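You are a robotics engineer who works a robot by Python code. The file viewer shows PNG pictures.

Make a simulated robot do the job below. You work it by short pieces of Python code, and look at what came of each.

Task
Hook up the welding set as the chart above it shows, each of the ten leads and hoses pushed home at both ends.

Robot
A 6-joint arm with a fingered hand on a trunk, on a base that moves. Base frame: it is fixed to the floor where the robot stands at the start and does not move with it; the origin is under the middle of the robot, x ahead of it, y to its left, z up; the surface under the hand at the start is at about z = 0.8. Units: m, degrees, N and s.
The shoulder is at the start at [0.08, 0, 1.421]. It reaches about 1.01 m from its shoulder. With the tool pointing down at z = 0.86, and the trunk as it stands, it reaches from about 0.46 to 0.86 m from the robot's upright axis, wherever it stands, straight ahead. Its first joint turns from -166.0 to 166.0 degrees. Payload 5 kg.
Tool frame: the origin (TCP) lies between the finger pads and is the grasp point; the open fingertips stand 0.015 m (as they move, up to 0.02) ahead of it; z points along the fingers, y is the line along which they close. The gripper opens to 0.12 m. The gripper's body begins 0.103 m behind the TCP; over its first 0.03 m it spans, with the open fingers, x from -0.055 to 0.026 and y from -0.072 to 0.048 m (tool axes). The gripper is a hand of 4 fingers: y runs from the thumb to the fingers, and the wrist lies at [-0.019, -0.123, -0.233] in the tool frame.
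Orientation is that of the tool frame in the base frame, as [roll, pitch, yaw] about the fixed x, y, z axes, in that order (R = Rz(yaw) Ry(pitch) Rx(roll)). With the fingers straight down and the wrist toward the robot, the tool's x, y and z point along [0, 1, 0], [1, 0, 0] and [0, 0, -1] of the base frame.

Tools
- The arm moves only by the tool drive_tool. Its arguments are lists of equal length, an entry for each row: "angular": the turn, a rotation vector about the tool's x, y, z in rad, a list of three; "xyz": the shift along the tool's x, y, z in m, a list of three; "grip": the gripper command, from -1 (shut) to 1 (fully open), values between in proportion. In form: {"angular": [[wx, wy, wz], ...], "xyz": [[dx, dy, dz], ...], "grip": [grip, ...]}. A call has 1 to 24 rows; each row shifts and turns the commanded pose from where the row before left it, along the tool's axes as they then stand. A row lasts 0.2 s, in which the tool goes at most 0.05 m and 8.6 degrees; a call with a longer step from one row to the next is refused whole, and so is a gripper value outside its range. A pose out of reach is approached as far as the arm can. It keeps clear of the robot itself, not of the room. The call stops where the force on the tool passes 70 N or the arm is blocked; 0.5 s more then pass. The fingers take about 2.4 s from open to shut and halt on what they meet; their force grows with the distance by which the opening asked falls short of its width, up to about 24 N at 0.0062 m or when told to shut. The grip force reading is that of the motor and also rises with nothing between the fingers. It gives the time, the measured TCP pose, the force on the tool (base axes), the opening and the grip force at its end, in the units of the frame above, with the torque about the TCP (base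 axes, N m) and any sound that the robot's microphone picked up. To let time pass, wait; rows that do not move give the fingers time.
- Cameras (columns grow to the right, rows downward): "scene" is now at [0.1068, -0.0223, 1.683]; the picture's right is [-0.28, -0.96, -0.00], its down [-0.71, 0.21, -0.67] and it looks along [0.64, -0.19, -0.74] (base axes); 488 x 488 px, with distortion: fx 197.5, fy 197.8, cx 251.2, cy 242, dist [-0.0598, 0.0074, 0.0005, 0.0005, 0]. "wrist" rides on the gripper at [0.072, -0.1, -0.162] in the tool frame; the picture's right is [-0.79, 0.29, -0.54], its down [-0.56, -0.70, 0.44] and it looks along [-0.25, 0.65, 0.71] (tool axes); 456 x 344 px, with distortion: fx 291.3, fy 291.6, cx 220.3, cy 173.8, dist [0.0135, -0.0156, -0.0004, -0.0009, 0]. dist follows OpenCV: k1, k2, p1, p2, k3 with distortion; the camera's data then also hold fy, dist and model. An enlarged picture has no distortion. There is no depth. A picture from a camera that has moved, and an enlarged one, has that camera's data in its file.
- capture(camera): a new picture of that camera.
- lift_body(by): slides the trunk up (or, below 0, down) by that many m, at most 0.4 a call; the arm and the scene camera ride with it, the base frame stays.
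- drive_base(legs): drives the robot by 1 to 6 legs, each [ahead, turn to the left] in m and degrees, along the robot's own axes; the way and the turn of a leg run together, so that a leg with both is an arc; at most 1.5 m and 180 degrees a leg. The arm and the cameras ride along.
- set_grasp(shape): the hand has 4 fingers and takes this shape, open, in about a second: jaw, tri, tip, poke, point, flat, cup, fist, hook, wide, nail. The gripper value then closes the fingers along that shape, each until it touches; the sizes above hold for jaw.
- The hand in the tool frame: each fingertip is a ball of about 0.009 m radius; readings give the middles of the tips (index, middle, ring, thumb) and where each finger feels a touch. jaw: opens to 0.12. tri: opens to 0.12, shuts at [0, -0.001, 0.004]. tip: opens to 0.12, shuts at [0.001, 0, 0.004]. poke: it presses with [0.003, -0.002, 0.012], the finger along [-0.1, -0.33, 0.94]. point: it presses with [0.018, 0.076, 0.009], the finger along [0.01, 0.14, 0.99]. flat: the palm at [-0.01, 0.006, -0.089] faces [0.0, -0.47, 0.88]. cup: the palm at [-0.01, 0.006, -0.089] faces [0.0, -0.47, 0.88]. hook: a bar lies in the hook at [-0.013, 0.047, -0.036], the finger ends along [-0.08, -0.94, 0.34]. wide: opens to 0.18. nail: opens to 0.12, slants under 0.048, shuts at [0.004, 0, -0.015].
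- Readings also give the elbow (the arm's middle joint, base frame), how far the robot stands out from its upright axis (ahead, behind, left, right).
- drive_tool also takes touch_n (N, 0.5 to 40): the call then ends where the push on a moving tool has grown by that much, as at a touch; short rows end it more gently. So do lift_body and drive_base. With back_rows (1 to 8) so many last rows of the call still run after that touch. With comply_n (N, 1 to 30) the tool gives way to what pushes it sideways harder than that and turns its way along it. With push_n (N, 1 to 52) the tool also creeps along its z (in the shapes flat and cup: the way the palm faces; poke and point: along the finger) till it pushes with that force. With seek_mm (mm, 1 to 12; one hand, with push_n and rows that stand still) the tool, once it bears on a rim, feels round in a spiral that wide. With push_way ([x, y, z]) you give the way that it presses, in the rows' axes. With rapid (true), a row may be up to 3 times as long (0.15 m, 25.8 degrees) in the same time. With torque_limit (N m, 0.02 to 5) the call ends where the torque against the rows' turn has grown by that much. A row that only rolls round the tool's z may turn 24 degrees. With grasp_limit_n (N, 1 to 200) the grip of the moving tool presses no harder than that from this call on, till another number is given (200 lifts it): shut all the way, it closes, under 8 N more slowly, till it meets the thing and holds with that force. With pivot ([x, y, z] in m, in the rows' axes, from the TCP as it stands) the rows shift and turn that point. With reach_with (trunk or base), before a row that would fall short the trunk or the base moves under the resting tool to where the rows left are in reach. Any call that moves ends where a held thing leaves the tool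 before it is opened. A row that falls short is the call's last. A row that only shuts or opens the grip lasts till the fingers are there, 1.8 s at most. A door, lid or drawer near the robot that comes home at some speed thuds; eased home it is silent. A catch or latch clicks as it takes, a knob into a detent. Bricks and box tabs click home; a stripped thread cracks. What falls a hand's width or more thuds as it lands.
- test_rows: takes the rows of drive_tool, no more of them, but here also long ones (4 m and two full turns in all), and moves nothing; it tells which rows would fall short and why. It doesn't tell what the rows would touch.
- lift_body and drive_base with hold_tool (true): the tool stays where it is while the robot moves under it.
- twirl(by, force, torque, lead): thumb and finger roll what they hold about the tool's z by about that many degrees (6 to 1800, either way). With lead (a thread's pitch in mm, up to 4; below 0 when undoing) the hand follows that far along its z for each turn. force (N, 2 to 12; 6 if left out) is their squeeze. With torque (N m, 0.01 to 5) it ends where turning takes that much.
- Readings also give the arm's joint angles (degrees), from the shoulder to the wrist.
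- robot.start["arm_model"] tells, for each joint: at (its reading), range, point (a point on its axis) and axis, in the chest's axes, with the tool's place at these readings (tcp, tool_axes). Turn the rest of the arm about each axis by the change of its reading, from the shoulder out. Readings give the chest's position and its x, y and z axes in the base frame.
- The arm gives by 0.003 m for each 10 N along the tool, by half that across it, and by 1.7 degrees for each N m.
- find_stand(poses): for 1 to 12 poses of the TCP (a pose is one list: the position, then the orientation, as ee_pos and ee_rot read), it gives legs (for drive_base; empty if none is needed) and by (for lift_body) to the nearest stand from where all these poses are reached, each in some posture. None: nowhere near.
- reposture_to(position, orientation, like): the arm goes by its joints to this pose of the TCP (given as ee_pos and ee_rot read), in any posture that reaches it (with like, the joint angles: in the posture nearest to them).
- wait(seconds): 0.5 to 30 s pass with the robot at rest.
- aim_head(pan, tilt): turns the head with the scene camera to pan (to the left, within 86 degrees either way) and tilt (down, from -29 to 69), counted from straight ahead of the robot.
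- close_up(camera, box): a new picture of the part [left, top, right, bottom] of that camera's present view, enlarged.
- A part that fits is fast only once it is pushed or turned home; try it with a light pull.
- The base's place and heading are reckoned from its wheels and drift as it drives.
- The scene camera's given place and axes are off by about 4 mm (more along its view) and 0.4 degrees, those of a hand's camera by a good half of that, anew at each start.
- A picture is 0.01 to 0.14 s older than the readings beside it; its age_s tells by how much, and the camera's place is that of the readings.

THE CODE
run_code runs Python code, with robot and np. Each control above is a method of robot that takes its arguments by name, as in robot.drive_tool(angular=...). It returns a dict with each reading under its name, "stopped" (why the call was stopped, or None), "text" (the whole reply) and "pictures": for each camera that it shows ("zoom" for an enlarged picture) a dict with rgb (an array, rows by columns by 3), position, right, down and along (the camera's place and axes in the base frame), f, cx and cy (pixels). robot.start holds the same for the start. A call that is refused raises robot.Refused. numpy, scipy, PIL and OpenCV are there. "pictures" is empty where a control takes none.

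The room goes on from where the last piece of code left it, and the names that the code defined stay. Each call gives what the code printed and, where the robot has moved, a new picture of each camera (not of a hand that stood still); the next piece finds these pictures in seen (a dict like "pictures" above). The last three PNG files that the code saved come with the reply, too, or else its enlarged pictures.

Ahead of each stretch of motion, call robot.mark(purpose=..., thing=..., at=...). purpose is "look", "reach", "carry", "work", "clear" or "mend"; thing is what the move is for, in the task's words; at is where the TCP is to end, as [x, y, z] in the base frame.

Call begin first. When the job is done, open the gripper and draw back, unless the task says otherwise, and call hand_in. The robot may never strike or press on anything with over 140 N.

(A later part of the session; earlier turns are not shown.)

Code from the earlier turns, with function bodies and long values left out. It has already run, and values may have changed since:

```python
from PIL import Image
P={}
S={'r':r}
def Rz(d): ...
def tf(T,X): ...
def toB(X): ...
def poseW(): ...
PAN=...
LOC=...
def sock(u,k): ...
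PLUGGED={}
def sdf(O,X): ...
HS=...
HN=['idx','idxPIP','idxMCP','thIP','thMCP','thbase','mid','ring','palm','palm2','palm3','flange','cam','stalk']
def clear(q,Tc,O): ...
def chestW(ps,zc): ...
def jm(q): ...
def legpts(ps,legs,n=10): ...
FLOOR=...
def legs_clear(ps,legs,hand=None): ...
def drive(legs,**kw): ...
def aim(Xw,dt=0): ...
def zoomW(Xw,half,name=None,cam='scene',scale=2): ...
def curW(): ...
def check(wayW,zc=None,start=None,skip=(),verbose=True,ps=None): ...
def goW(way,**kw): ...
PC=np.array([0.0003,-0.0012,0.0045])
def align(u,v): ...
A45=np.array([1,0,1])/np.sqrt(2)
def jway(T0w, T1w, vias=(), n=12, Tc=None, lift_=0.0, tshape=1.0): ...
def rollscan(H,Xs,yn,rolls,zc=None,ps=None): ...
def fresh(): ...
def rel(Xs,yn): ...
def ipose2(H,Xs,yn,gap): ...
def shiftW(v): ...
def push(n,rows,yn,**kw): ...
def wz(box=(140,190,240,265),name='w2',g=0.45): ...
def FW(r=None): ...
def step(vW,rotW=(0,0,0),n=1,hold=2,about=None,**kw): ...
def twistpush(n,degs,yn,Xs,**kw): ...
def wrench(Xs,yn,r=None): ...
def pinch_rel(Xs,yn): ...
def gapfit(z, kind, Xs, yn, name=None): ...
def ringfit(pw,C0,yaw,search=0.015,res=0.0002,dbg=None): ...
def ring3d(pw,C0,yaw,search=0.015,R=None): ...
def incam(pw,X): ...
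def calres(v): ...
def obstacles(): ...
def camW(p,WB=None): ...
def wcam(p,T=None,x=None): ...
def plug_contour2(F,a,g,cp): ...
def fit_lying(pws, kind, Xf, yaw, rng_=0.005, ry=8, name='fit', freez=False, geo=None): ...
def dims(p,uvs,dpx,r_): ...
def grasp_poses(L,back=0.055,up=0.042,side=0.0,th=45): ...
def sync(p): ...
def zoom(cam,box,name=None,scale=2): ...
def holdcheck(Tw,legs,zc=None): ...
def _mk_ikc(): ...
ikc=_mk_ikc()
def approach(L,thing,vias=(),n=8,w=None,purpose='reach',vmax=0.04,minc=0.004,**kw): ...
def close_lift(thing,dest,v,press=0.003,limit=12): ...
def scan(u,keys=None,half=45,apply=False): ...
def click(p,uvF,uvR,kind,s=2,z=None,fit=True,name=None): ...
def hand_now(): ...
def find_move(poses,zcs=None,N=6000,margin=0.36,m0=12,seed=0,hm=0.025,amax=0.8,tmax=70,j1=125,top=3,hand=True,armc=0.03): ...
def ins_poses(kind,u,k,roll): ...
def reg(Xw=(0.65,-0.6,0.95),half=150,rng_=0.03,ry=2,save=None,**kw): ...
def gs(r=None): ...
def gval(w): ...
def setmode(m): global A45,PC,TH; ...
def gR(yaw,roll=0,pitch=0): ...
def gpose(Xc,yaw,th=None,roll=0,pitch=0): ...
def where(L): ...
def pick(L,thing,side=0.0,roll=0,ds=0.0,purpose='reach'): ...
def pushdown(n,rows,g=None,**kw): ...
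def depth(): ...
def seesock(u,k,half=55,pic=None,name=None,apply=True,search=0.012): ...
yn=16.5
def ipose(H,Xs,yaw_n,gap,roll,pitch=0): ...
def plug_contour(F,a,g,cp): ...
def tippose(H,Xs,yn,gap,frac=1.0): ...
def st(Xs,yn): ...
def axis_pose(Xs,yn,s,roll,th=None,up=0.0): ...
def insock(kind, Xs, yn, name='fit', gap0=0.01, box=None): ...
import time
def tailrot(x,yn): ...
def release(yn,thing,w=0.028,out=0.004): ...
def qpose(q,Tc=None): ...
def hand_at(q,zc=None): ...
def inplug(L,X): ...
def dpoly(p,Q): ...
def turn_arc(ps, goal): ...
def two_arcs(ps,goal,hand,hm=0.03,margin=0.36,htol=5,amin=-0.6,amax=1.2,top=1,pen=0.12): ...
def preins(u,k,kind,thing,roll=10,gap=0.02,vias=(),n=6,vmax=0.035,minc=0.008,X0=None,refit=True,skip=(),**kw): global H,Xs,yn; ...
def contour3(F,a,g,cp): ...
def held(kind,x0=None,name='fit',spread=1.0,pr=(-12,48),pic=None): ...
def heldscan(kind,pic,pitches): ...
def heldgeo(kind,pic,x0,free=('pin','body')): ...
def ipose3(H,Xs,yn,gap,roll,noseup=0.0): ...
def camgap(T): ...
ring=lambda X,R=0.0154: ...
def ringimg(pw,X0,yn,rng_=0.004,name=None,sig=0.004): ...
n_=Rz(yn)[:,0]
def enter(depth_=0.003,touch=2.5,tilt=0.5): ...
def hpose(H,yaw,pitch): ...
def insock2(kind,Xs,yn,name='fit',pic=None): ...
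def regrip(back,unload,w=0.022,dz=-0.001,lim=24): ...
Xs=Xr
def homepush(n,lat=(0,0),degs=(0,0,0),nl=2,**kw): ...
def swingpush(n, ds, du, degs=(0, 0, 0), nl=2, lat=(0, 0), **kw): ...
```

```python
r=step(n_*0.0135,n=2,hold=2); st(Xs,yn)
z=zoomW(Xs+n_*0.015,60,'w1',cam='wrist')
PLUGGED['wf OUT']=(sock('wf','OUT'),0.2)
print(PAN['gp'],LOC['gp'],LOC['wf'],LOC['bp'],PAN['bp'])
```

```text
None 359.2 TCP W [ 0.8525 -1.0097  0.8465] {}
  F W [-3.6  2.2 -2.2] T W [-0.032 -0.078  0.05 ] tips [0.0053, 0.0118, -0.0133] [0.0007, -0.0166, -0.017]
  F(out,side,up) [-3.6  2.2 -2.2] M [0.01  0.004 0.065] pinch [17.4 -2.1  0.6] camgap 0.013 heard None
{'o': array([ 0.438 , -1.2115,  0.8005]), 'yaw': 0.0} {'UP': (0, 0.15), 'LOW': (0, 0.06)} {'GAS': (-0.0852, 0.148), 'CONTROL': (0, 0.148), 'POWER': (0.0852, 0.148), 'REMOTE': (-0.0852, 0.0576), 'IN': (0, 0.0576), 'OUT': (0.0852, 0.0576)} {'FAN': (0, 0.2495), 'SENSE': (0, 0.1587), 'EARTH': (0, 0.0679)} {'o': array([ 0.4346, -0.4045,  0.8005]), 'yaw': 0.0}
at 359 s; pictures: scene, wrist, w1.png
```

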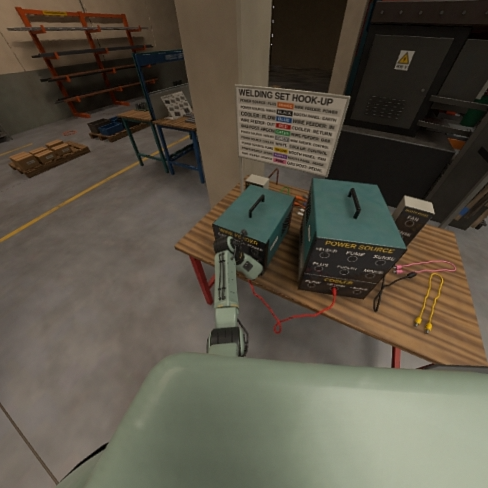

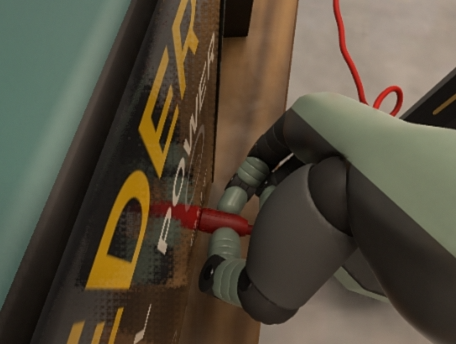

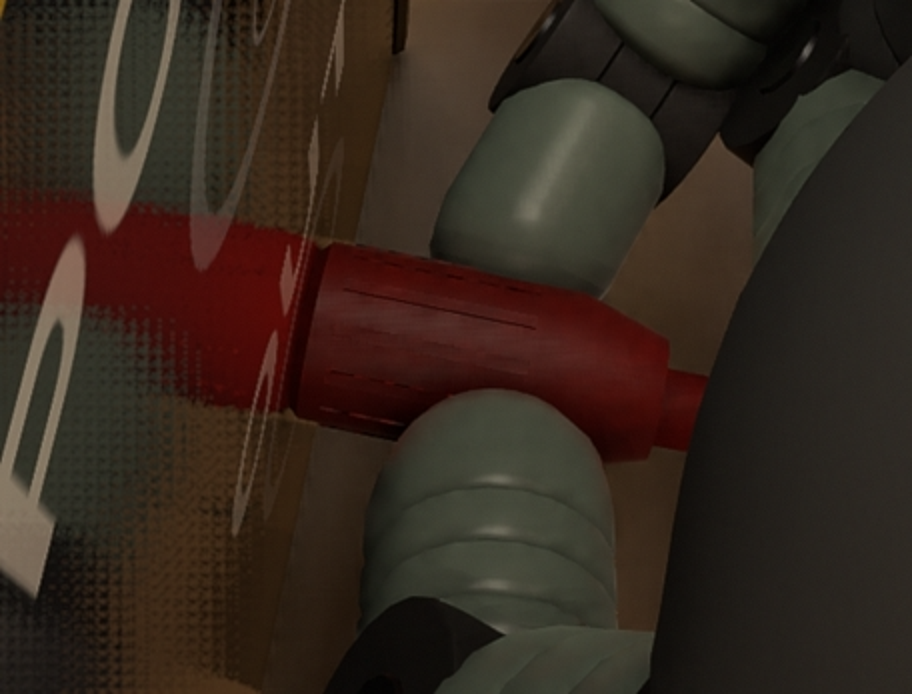

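```python
for k in ('l1','l2','l3'):
    p=P[k]; Image.fromarray(p['rgb']).resize((p['rgb'].shape[1]*2,p['rgb'].shape[0]*2),Image.BICUBIC).save('v_'+k+'.png')
```

```text
at 359 s; pictures: v_l1.png, v_l2.png, v_l3.png
```

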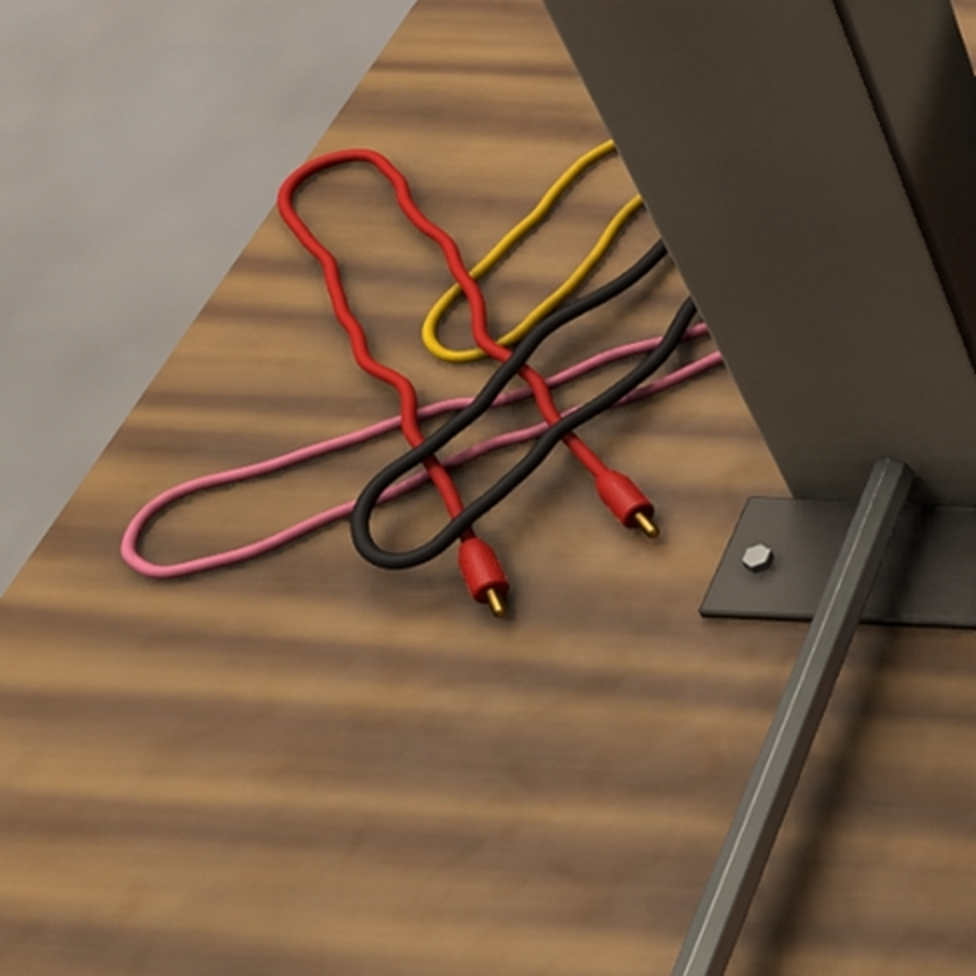

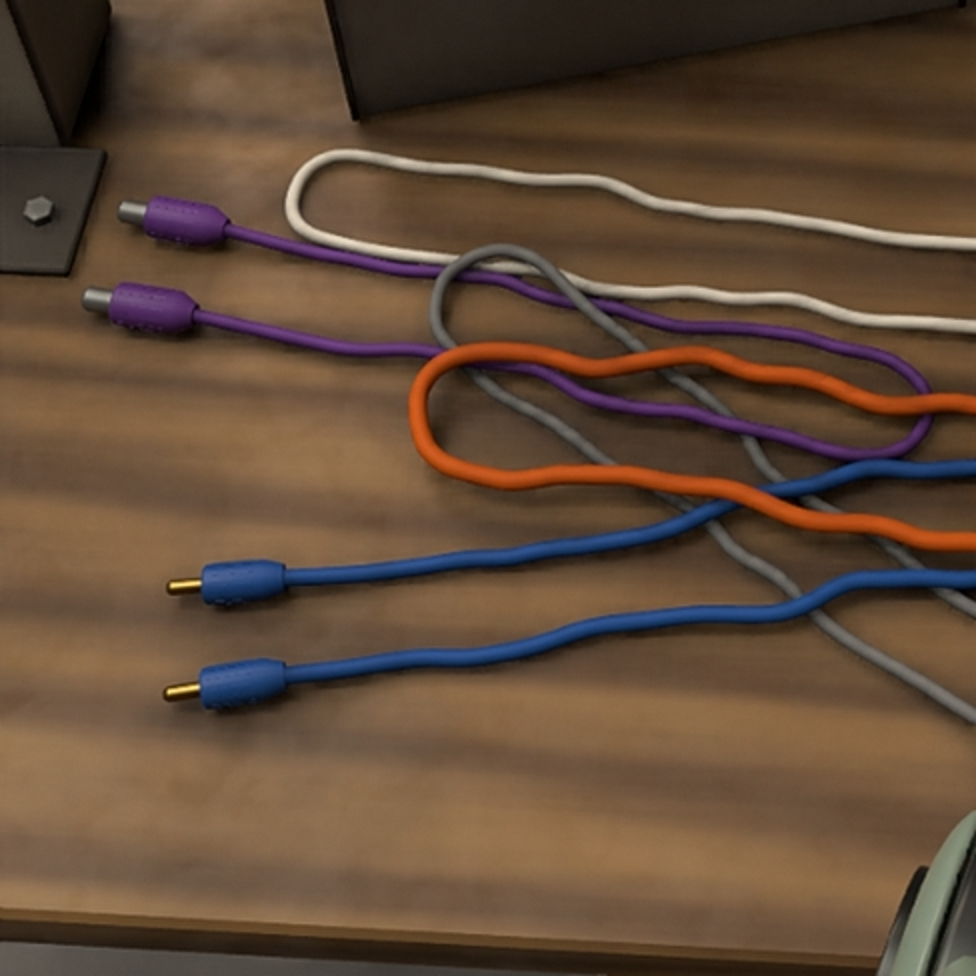

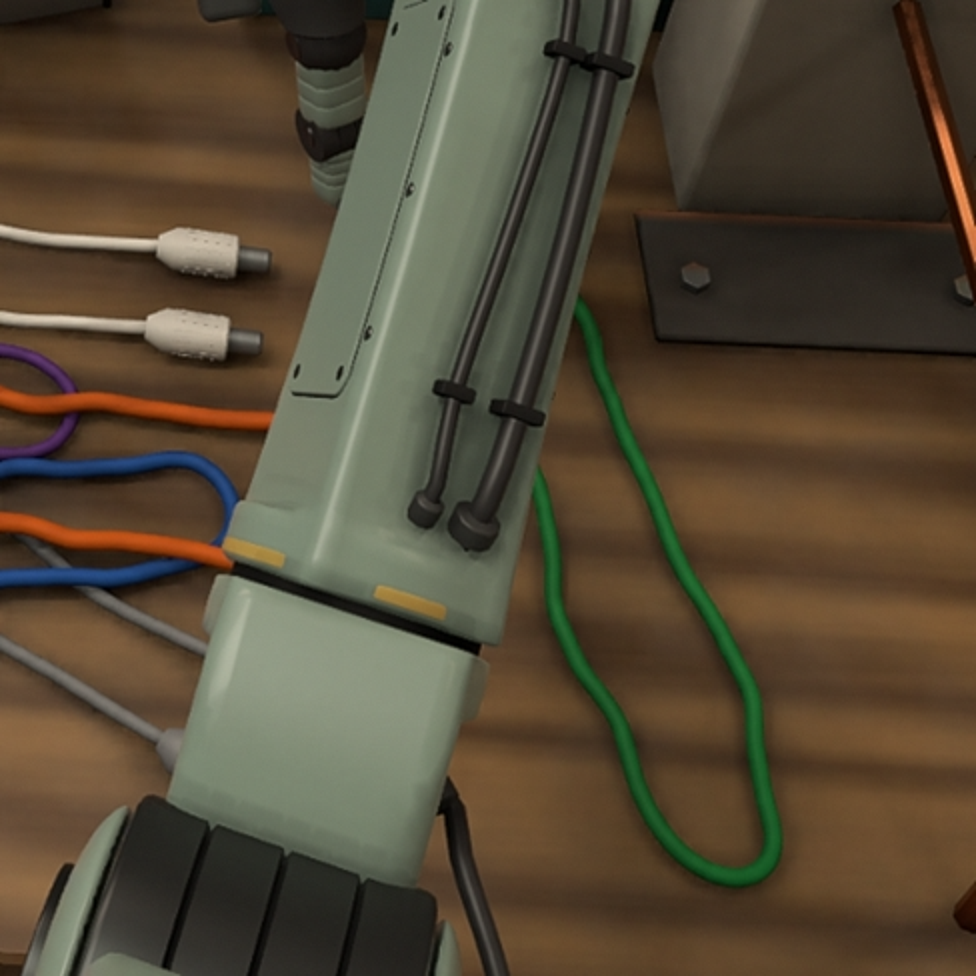

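```python
for k in ('b1','b2','b3'):
    p=P[k]; Image.fromarray(p['rgb']).resize((p['rgb'].shape[1]*2,p['rgb'].shape[0]*2),Image.BICUBIC).save('v_'+k+'.png')
```

```text
at 359 s; pictures: v_b1.png, v_b2.png, v_b3.png
```

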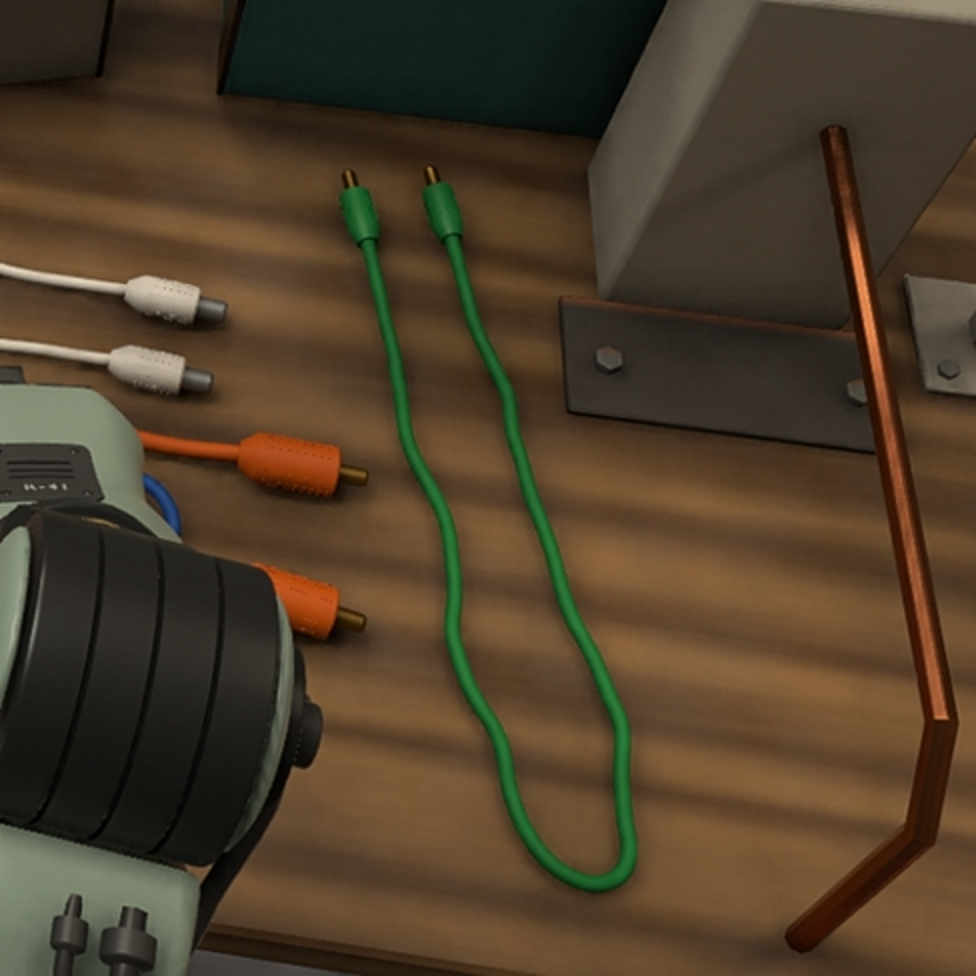

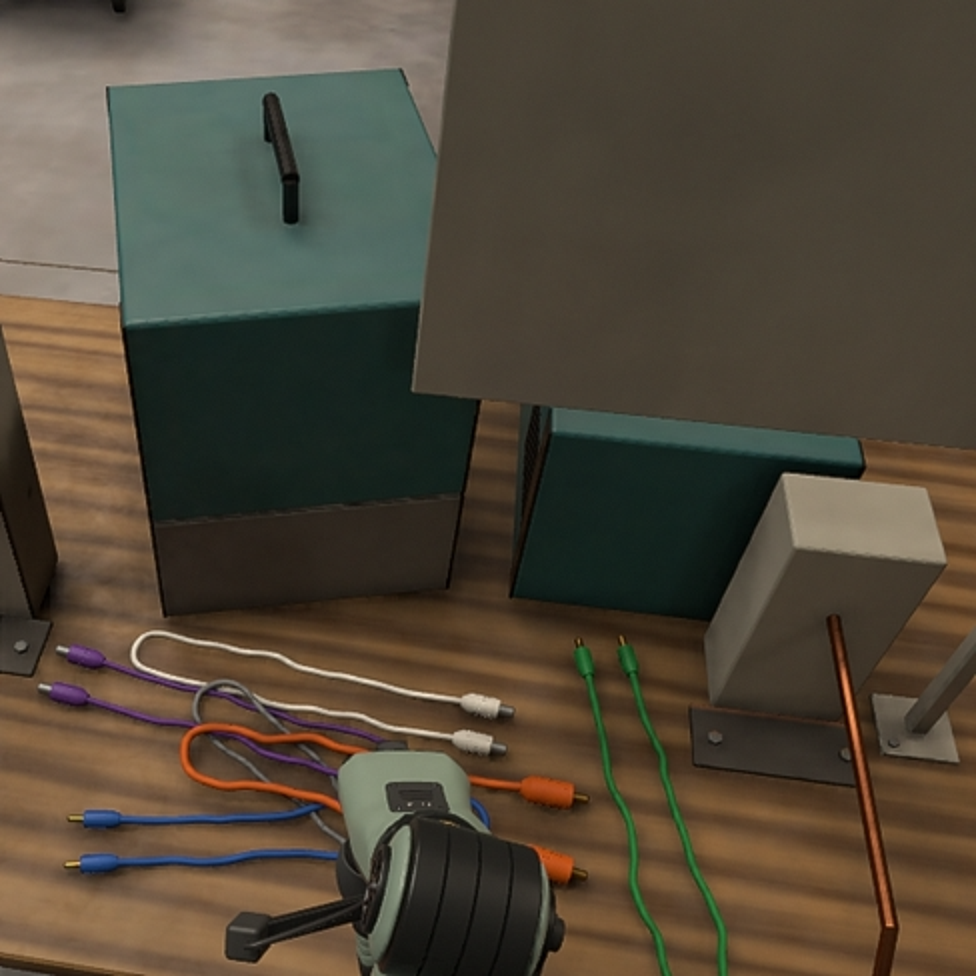

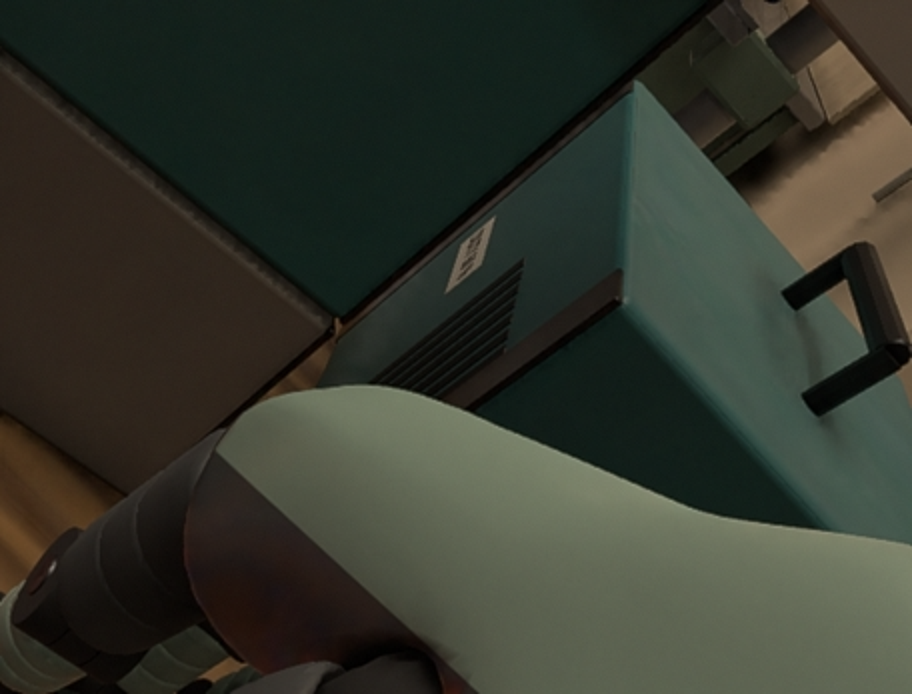

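```python
import copy
PAN0=copy.deepcopy(PAN); WFC0=PAN0['wf']['o']-Rz(0.2)[:,0]*0.189
def setwf(dd,dl,rot):
    yaw=0.2+rot; PAN['wf']=dict(o=WFC0+[dd,dl,0]+Rz(yaw)[:,0]*0.189,yaw=yaw)
def wfcorners(): return [PAN['wf']['o'][:2]+(Rz(PAN['wf']['yaw'])@np.array([a,b,0]))[:2] for a in (0,-0.378) for b in (-0.135,0.135)]
def handclear(T,O,names=None):
    X=np.vstack([tf(T,HS[:,:3]),tf(T,np.array([[0.005,0.018,-0.015],[0.003,-0.019,-0.016],[-0.019,-0.123,-0.233]]))]); R=np.r_[HS[:,3],0.009,0.009,0.055]
    D=sdf(O,X)-R; return {k:round(float(D[i].min()),3) for i,k in enumerate(O) if D[i].min()<0.03}
LOC['gp']={'UP':(0,0.1587),'LOW':(0,0.0679)}
for cfg in ((0.0,0.045,0),(0.01,0.04,-6),(0.015,0.04,-10),(0.03,0.03,-15)):
    setwf(*cfg); O=obstacles(); C=np.array(wfcorners())
    print(cfg,C.round(3).tolist(),'to ps %.3f'%sdf({'a':O['ps']},np.c_[C,[0.9]*4]).min(),'to gp %.3f'%sdf({'a':O['gp']},np.c_[C,[0.9]*4]).min())
    for roll in (-30,-45,-55):
        Hn=dict(tip=PC+A45*(0.018+0.015),a=A45); print('   roll',roll,[handclear(ipose(Hn,sock('gp','LOW'),0,g,roll),O) for g in (0.01,-0.015)])
PAN['wf']=copy.deepcopy(PAN0['wf'])
```

```text
(0.0, 0.045, 0) [[0.836, -1.183], [0.835, -0.913], [0.458, -1.185], [0.457, -0.915]] to ps 0.031 to gp 0.018
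   roll -30 [{'wf': -0.021}, {'wf': -0.021, 'gp': 0.006}]
   roll -45 [{'wf': -0.013}, {'wf': -0.012, 'gp': 0.006}]
   roll -55 [{'table': 0.012, 'wf': -0.007}, {'table': 0.012, 'wf': -0.007, 'gp': 0.006}]
(0.01, 0.04, -6) [[0.831, -1.207], [0.858, -0.939], [0.455, -1.169], [0.482, -0.901]] to ps 0.019 to gp 0.015
   roll -30 [{'wf': -0.009}, {'wf': -0.007, 'gp': 0.006}]
   roll -45 [{'wf': -0.001}, {'wf': 0.002, 'gp': 0.006}]
   roll -55 [{'table': 0.012, 'wf': 0.006}, {'table': 0.012, 'wf': 0.008, 'gp': 0.006}]
(0.015, 0.04, -10) [[0.825, -1.219], [0.871, -0.953], [0.453, -1.155], [0.499, -0.889]] to ps 0.012 to gp 0.013
   roll -30 [{'wf': 0.002}, {'wf': 0.006, 'gp': 0.006}]
   roll -45 [{'wf': 0.011}, {'wf': 0.015, 'gp': 0.006}]
   roll -55 [{'table': 0.012, 'wf': 0.017}, {'table': 0.012, 'wf': 0.021, 'gp': 0.006}]
(0.03, 0.03, -15) [[0.825, -1.243], [0.894, -0.982], [0.46, -1.146], [0.529, -0.885]] to ps 0.017 to gp 0.020
   roll -30 [{'wf': 0.008}, {'wf': 0.014, 'gp': 0.006}]
   roll -45 [{'wf': 0.018}, {'wf': 0.024, 'gp': 0.006}]
   roll -55 [{'table': 0.012, 'wf': 0.022}, {'table': 0.012, 'wf': 0.029, 'gp': 0.006}]
at 359 s; pictures: none, as the robot has not moved
```

```python
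setwf(0.02,0.038,-10); O=obstacles()
def gp_poses(roll=-45):
    out=[]
    for m in ('nail','tip'):
        setmode(m)
        for k in ('LOW','UP'):
            Hn=dict(tip=PC+A45*0.033,a=A45); out+=[ipose(Hn,sock('gp',k),0,g,roll) for g in (0.03,-0.015)]
    setmode('nail'); return out
Ts_=gp_poses(); res=[]
for d in np.arange(0.4,1.5,0.1):
  for l in np.arange(-2.1,-1.2,0.1):
    if sdf(FLOOR,np.array([[d,l,0]])).min()<0.385: continue
    for h in (-90,-120,-150,-180):
      for zc in (1.2,1.3,1.385):
        Tc=chestW([d,l,h],zc); Ci=np.linalg.inv(Tc); qs=[ikc(Ci@T) for T in Ts_]; m=min(jm(q) for q in qs)
        if m>10:
            c=min(clear(q,Tc,O)[3][:,len(HN)+1:].min() for q in qs); res.append((round(m),round(c,3),round(d,2),round(l,2),h,zc,qs[1].round(0).tolist()))
res.sort(key=lambda t:-min(t[0],25)-t[1]*200); print(len(res))
for t in res[:14]: print(t)
print([t for t in res if t[2]>1.2][:8])
PAN['wf']=copy.deepcopy(PAN0['wf'])
```

```text
67
(44, np.float64(0.041), np.float64(0.5), np.float64(-1.9), -180, 1.3, [110.0, 19.0, 74.0, 83.0, -45.0, -61.0])
(28, np.float64(0.041), np.float64(0.6), np.float64(-1.9), -150, 1.3, [127.0, 21.0, 70.0, 82.0, -32.0, -61.0])
(33, np.float64(0.041), np.float64(0.6), np.float64(-1.9), -180, 1.385, [98.0, 18.0, 61.0, 102.0, -34.0, -84.0])
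(29, np.float64(0.041), np.float64(0.7), np.float64(-2.0), -180, 1.3, [87.0, 32.0, 53.0, 95.0, -22.0, -75.0])
(38, np.float64(0.041), np.float64(0.7), np.float64(-1.9), -150, 1.3, [116.0, 21.0, 71.0, 78.0, -21.0, -56.0])
(26, np.float64(0.041), np.float64(0.7), np.float64(-1.9), -150, 1.385, [116.0, 25.0, 50.0, 119.0, -24.0, -100.0])
(40, np.float64(0.041), np.float64(0.7), np.float64(-1.9), -180, 1.385, [87.0, 17.0, 62.0, 109.0, -23.0, -89.0])
(28, np.float64(0.041), np.float64(0.8), np.float64(-2.0), -180, 1.3, [77.0, 35.0, 48.0, 109.0, -13.0, -88.0])
(49, np.float64(0.041), np.float64(0.8), np.float64(-1.9), -150, 1.3, [105.0, 24.0, 66.0, 73.0, -10.0, -52.0])
(31, np.float64(0.041), np.float64(0.8), np.float64(-1.9), -180, 1.385, [75.0, 20.0, 58.0, 133.0, -14.0, -112.0])
(25, np.float64(0.041), np.float64(0.9), np.float64(-2.0), -150, 1.2, [99.0, 48.0, 40.0, 76.0, -4.0, -54.0])
(48, np.float64(0.041), np.float64(0.9), np.float64(-1.9), -180, 1.3, [65.0, 23.0, 68.0, -6.0, -4.0, 29.0])
(30, np.float64(0.04), np.float64(0.6), np.float64(-2.0), -150, 1.2, [126.0, 38.0, 58.0, 73.0, -32.0, -50.0])
(42, np.float64(0.04), np.float64(0.6), np.float64(-1.9), -180, 1.3, [98.0, 15.0, 79.0, 78.0, -34.0, -56.0])
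[(32, np.float64(-0.005), np.float64(1.3), np.float64(-1.6), -180, 1.2, [16.0, 45.0, 46.0, -85.0, -49.0, 108.0]), (34, np.float64(-0.008), np.float64(1.3), np.float64(-1.5), -150, 1.2, [41.0, 44.0, 48.0, -85.0, -54.0, 108.0]), (23, np.float64(0.0), np.float64(1.3), np.float64(-1.4), -120, 1.2, [64.0, 49.0, 37.0, -89.0, -61.0, 115.0]), (23, np.float64(-0.001), np.float64(1.3), np.float64(-1.3), -120, 1.2, [56.0, 49.0, 37.0, -88.0, -69.0, 115.0]), (36, np.float64(-0.012), np.float64(1.3), np.float64(-1.3), -150, 1.2, [23.0, 42.0, 50.0, -86.0, -72.0, 108.0]), (38, np.float64(-0.013), np.float64(1.3), np.float64(-1.4), -150, 1.2, [32.0, 41.0, 52.0, -85.0, -63.0, 106.0]), (14, np.float64(0.041), np.float64(1.3), np.float64(-1.4), -180, 1.3, [-2.0, 45.0, 28.0, -94.0, -67.0, 129.0]), (36, np.float64(-0.014), np.float64(1.3), np.float64(-1.3), -180, 1.2, [-11.0, 41.0, 52.0, -86.0, -76.0, 107.0])]
at 359 s; pictures: none, as the robot has not moved
```

```python
z=zoomW([0.5,-0.25,0.8],34,'s1',cam='scene')
z=zoomW([0.49,-0.33,0.8],14,'s2',cam='scene')
```

```text
at 359 s; pictures: s1.png, s2.png
```

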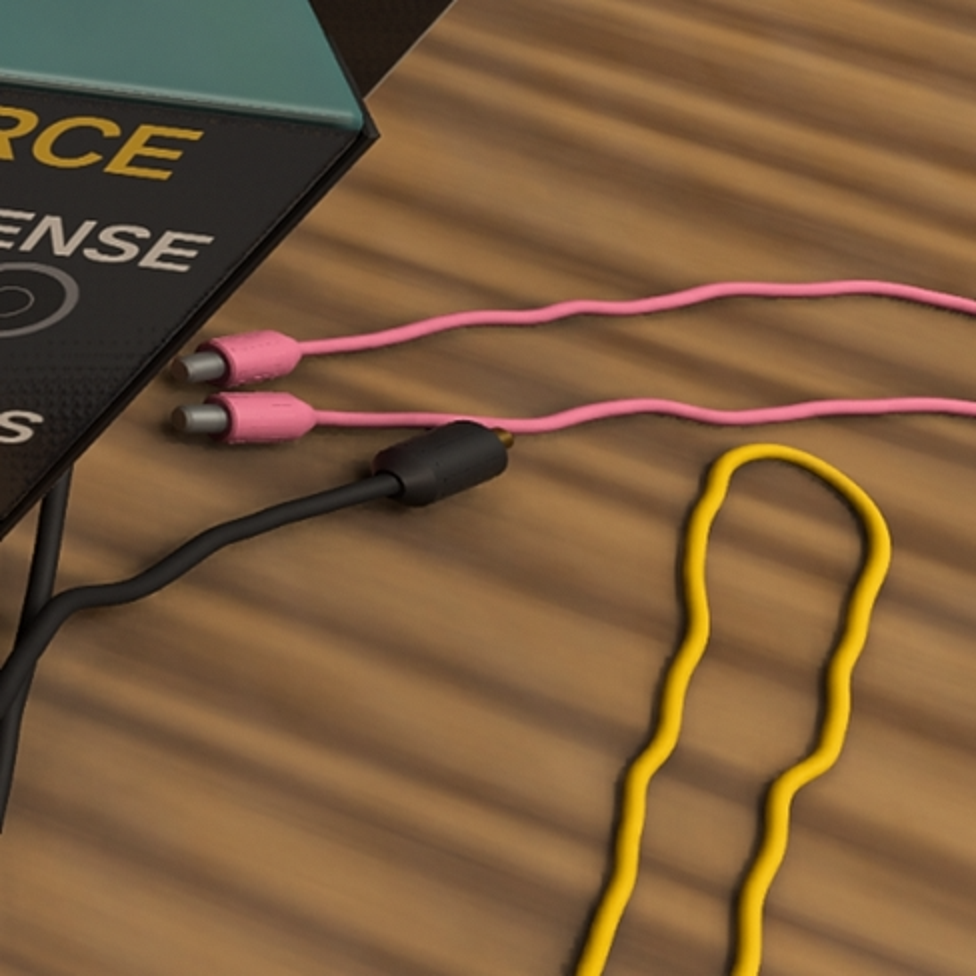

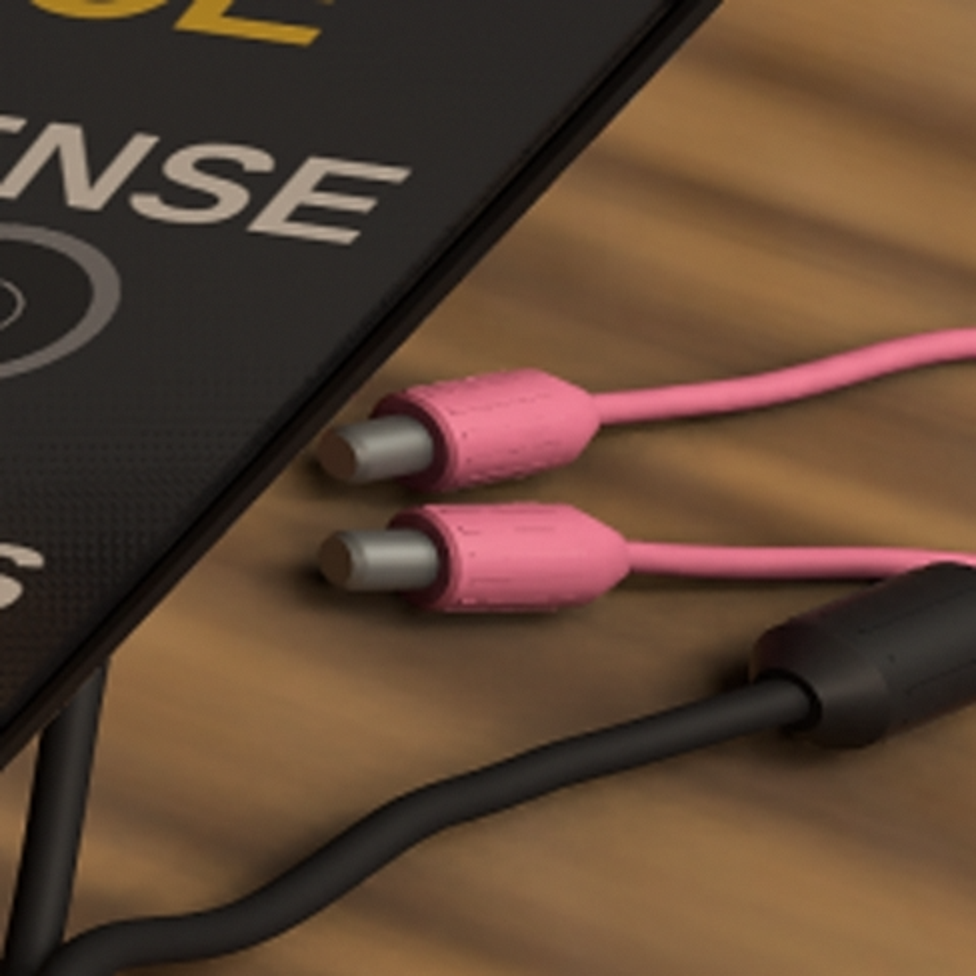

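```python
La=click(P['s2'],(432,558),(570,556),'ctrl',name='fit')
Lb=click(P['s2'],(420,440),(555,418),'ctrl',name='fit2')
Lk=click(P['s1'],(490,446),(410,472),'power')
print(inplug(La,np.array([Lb['F'],Lb['F']-Lb['a']*0.027,Lk['F'],Lk['F']-Lk['a']*0.038,Lk['F']-Lk['a']*0.046])))
setmode('tip'); O=obstacles()
for nm,L_ in (('a',La),('b',Lb)):
    G,Tp=grasp_poses(L_); print(nm,handclear(G,O))
    for ps in ([0.8,0.39,0],[0.6,0.39,0],[1.0,0.36,-20],[1.15,0.28,-45],[0.4,0.39,0]):
        q=ikc(np.linalg.inv(chestW(ps,1.385))@G); print('  ',ps,None if q is None else (q.round(0),round(jm(q))))
setmode('nail')
```

```text
lying F [ 0.5191 -0.341   0.8102] yaw -58.2 shift [-1.9  2.6  3.8] score 0.39
lying F [ 0.4894 -0.3422  0.8102] yaw -48.6 shift [-2.8  3.3  4.2] score 0.36
lying F [ 0.4945 -0.2569  0.8125] yaw 137.5 shift [ 4.3 -5.5  3.1] score 0.59
[[-14.5973 -25.9243]
 [-41.2216 -30.4129]
 [-84.4268  23.3925]
 [-47.8367  33.6478]
 [-40.1336  35.8068]]
a {'table': 0.012, 'bp': 0.011}
   [0.8, 0.39, 0] (array([126.,  43.,  27.,  47., -24.,   2.]), 13)
   [0.6, 0.39, 0] (array([108.,  21.,  66.,   5., -32.,  53.]), 52)
   [1.0, 0.36, -20] None
   [1.15, 0.28, -45] None
   [0.4, 0.39, 0] (array([ 86.,  17.,  72., -26., -38.,  91.]), 58)
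b {'table': 0.012, 'bp': -0.009}
   [0.8, 0.39, 0] None
   [0.6, 0.39, 0] (array([115.,  27.,  57.,  30., -34.,  22.]), 43)
   [1.0, 0.36, -20] None
   [1.15, 0.28, -45] None
   [0.4, 0.39, 0] (array([ 94.,  18.,  71.,  -3., -34.,  62.]), 57)
at 359 s; pictures: fit.png, fit2.png
```

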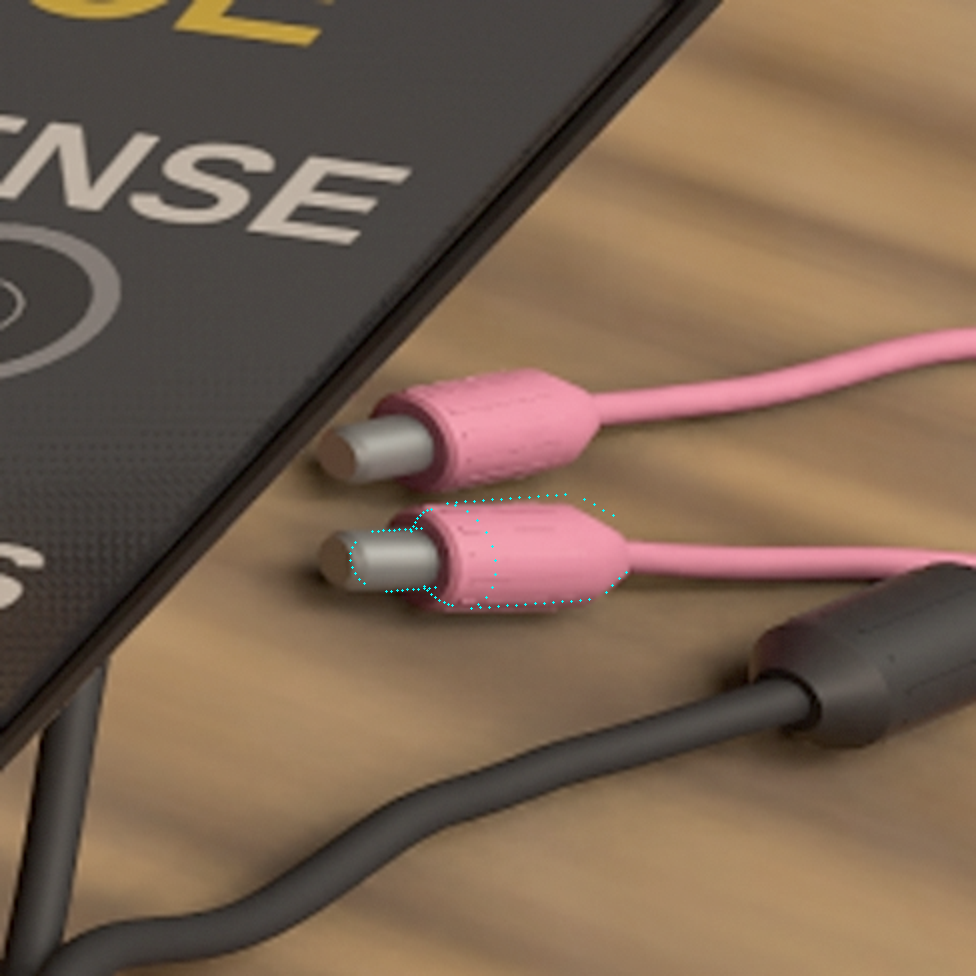

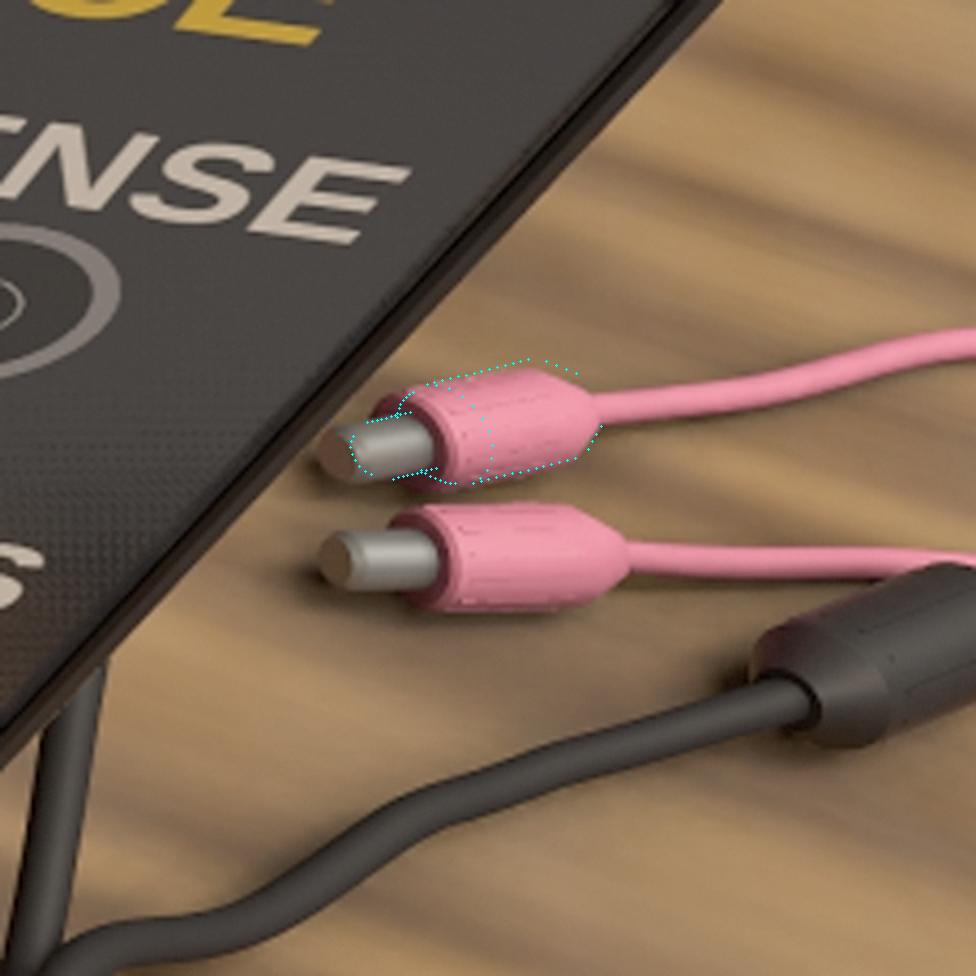

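```python
from scipy.optimize import minimize as _mz
def route(goal,init,hand=None,margin=0.40,hm=0.04,htol=2,ps=None,verbose=True,ptol=0.004):
    ps=poseW() if ps is None else np.array(ps,float); goal=np.array(goal,float); wrap=lambda a:(a+180)%360-180; n=len(init)
    m_end=sdf(FLOOR,np.array([[ps[0],ps[1],0],[goal[0],goal[1],0]])).min(0); mg=min(margin,m_end.min()-0.004)
    U=lambda x:[[x[2*i],np.degrees(x[2*i+1])] for i in range(n)]
    def f(x):
        Lg=U(x); e=legpts(ps,Lg,1)[-1]; fc,hc=legs_clear(ps,Lg,hand)
        return sum(np.hypot(a,0.4*np.radians(t)) for a,t in Lg)+30*max(0,np.linalg.norm(e[:2]-goal[:2])-ptol)+0.1*max(0,abs(wrap(e[2]-goal[2]))-htol)+30*max(0,mg-fc)+(30*max(0,hm-hc) if hand is not None else 0)+10*sum(max(0,abs(a)-1.48)+max(0,abs(t)-175)/50 for a,t in Lg)
    x=np.array([[a,np.radians(t)] for a,t in init]).ravel()
    for sc in (0.1,0.05,0.02,0.01):
        x=_mz(f,x,method='Nelder-Mead',options=dict(initial_simplex=np.vstack([x,x+np.eye(len(x))*sc]),maxfev=700,xatol=1e-3,fatol=1e-3,adaptive=True)).x
    Lg=[[round(float(a),3),round(float(t),1)] for a,t in U(x)]
    if verbose: print(Lg,'end',legpts(ps,Lg,1)[-1].round(3),'floor/hand clear',np.round(legs_clear(ps,Lg,hand),3))
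    return Lg
t0=time.time()
QT=np.array([35,5,118,-18,-80,105.]); print(qpose(QT)[:3,3])
lg=route([0.60,0.39,0],[[-0.75,-25],[-0.7,90],[-0.3,0]],hand_at(QT)); print(time.time()-t0)
T1=shiftW(n_*0.025+[0,0,0.035]); way=[T1]+jway(T1,qpose(QT),n=6); check(way,skip=('plug wf OUT',))
```

```text
[ 1.272  -1.3263  0.9577]
[[-0.669, -24.6], [-0.675, 91.6], [-0.278, 2.7]] end [0.603 0.392 2.028] floor/hand clear [0.386 0.084]
2.7073235511779785
joint margin 9 [  78.   26.   86.  -29. -106.  134.] clear 0.019 ('wf', 'thIP') max step 4 end q [ 35.   5. 118. -18. -80. 105.]
at 359 s; pictures: none, as the robot has not moved
```

```python
QT=np.array([55,2,122,-22,-85,110.])
lg=route([0.60,0.39,0],lg,hand_at(QT),hm=0.05)
T1=shiftW(n_*0.025+[0,0,0.035]); way=[T1]+jway(T1,qpose(QT),n=6); ck=check(way,skip=('plug wf OUT',))
def letgo(thing,dest,w=0.028):
    robot.mark(purpose='clear',thing=thing,at=toB(dest).tolist()); S['grip']=gval(w)
    r=robot.drive_tool(angular=[[0,0,0]]*2,xyz=[[0,0,0]]*2,grip=[S['grip']]*2); S['r']=r; return r
if ck and ck[0]>3 and ck[1]>0 and legs_clear(poseW(),lg,hand_at(QT))[1]>0.04:
    letgo('red hose plug',qpose(QT)[:3,3]); r=goW(way,vmax=0.04)
    z=zoomW([0.85,-0.85,0.85],60,'s1',cam='scene')
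```

```text
[[-0.7, -23.7], [-0.614, 88.9], [-0.306, 4.5]] end [0.602 0.392 2.028] floor/hand clear [0.386 0.024]
joint margin 9 [  78.   26.   86.  -29. -106.  134.] clear 0.019 ('wf', 'thIP') max step 4 end q [ 55.   2. 122. -22. -85. 110.]
at 359 s; pictures: none, as the robot has not moved
```

```python
QT=np.array([42,2,122,-20,-82,108.])
lg=route([0.60,0.39,0],lg,hand_at(QT),hm=0.06)
T1=shiftW(n_*0.025+[0,0,0.035]); way=[T1]+jway(T1,qpose(QT),n=6); ck=check(way,skip=('plug wf OUT',))
if ck and ck[0]>3 and ck[1]>0 and legs_clear(poseW(),lg,hand_at(QT))[1]>0.05:
    letgo('red hose plug',qpose(QT)[:3,3]); r=goW(way,vmax=0.04)
    z=zoomW([0.85,-0.85,0.85],60,'s1',cam='scene')
```

```text
[[-0.693, -24.0], [-0.615, 88.4], [-0.311, 5.2]] end [0.603 0.392 1.928] floor/hand clear [0.386 0.072]
joint margin 9 [  78.   26.   86.  -29. -106.  134.] clear 0.019 ('wf', 'thIP') max step 4 end q [ 42.   2. 122. -20. -82. 108.]
stopped: None | time_s: 365.1 | ee_pos: [1.3139, -0.8916, 0.9594] | ee_rot: [-148.6, -46.1, -152.9] | force: [-0.1, -0.3, -0.1] | torque: [0.0, 0.01, -0.01] | grip_width: 0.0294 | gripper_force: 0.0 | joint angles: [41.3, 2.0, 0.0, 121.6, -20.7, -81.7, 108.7] | robot x, y, heading: [1.722, -0.4373, -90.1] | stands out: [0.488, 0.296, 0.338, 0.458]
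  err mm [ 4.5588 -3.7514  0.0118] deg 0.35
at 365 s; pictures: scene, wrist, s1.png
```

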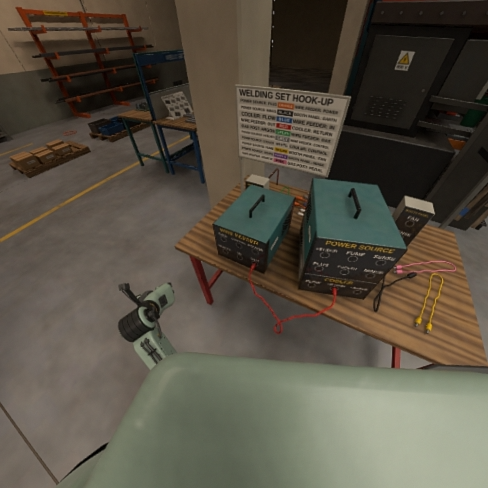

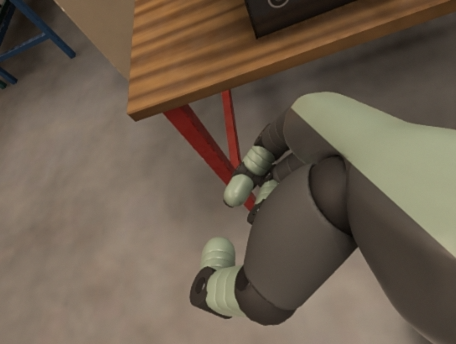

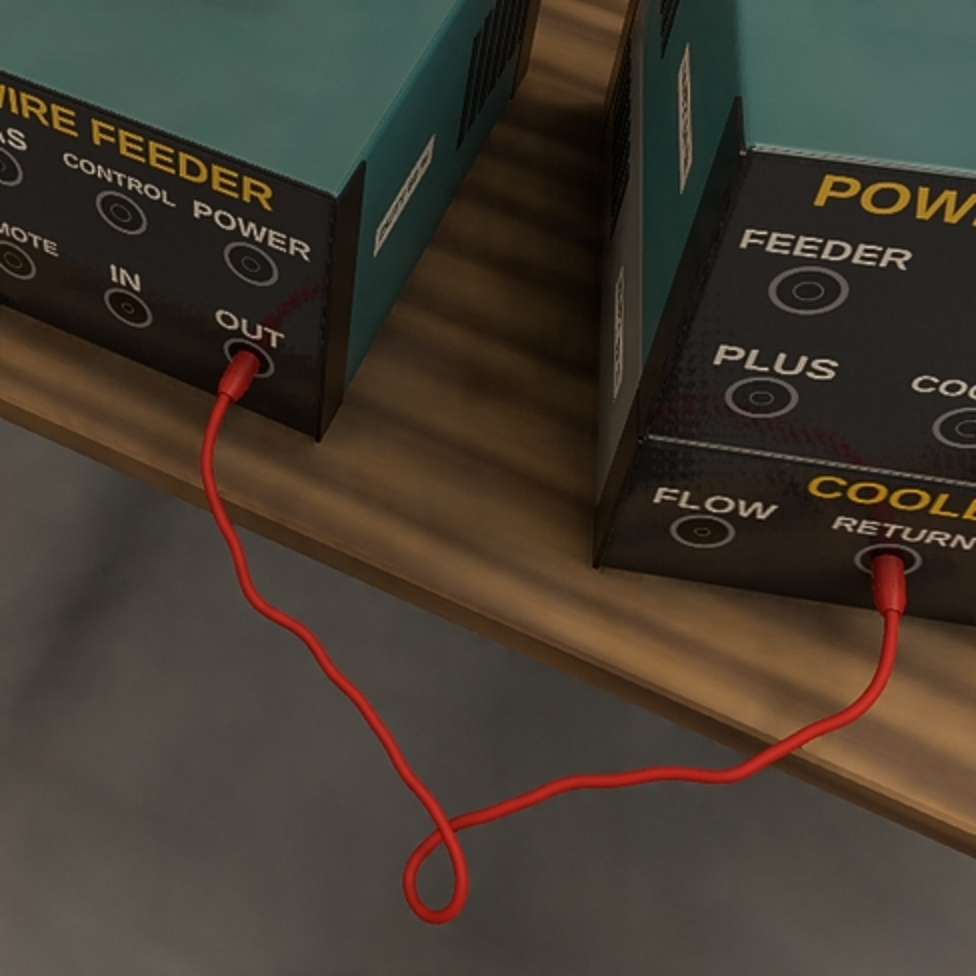

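```python
setmode('tip'); G,Tp=grasp_poses(La)
robot.mark(purpose='reach',thing='pink lead',at=toB(G[:3,3]).tolist())
r=drive(lg)
r=aim([0.55,-0.35,0.88])
x_=reg((0.6,-0.5,0.95),half=120,rng_=0.05,ry=3,save='reg')
z=zoomW(La['F'],26,'s2',cam='scene')
```

```text
stopped: None | time_s: 376.0 | ee_pos: [1.6705, 0.3496, 0.9588] | force: [-0.7, -0.3, 0.5] | robot x, y, heading: [1.379, 0.8833, -19.4]
  W [0.5904 0.3904 3.1277]
register [-0.0066  0.0091  0.2055] score 0.62
  at [0.5835 0.3994 3.3332]
at 377 s; pictures: scene, wrist, reg.png, s2.png
```

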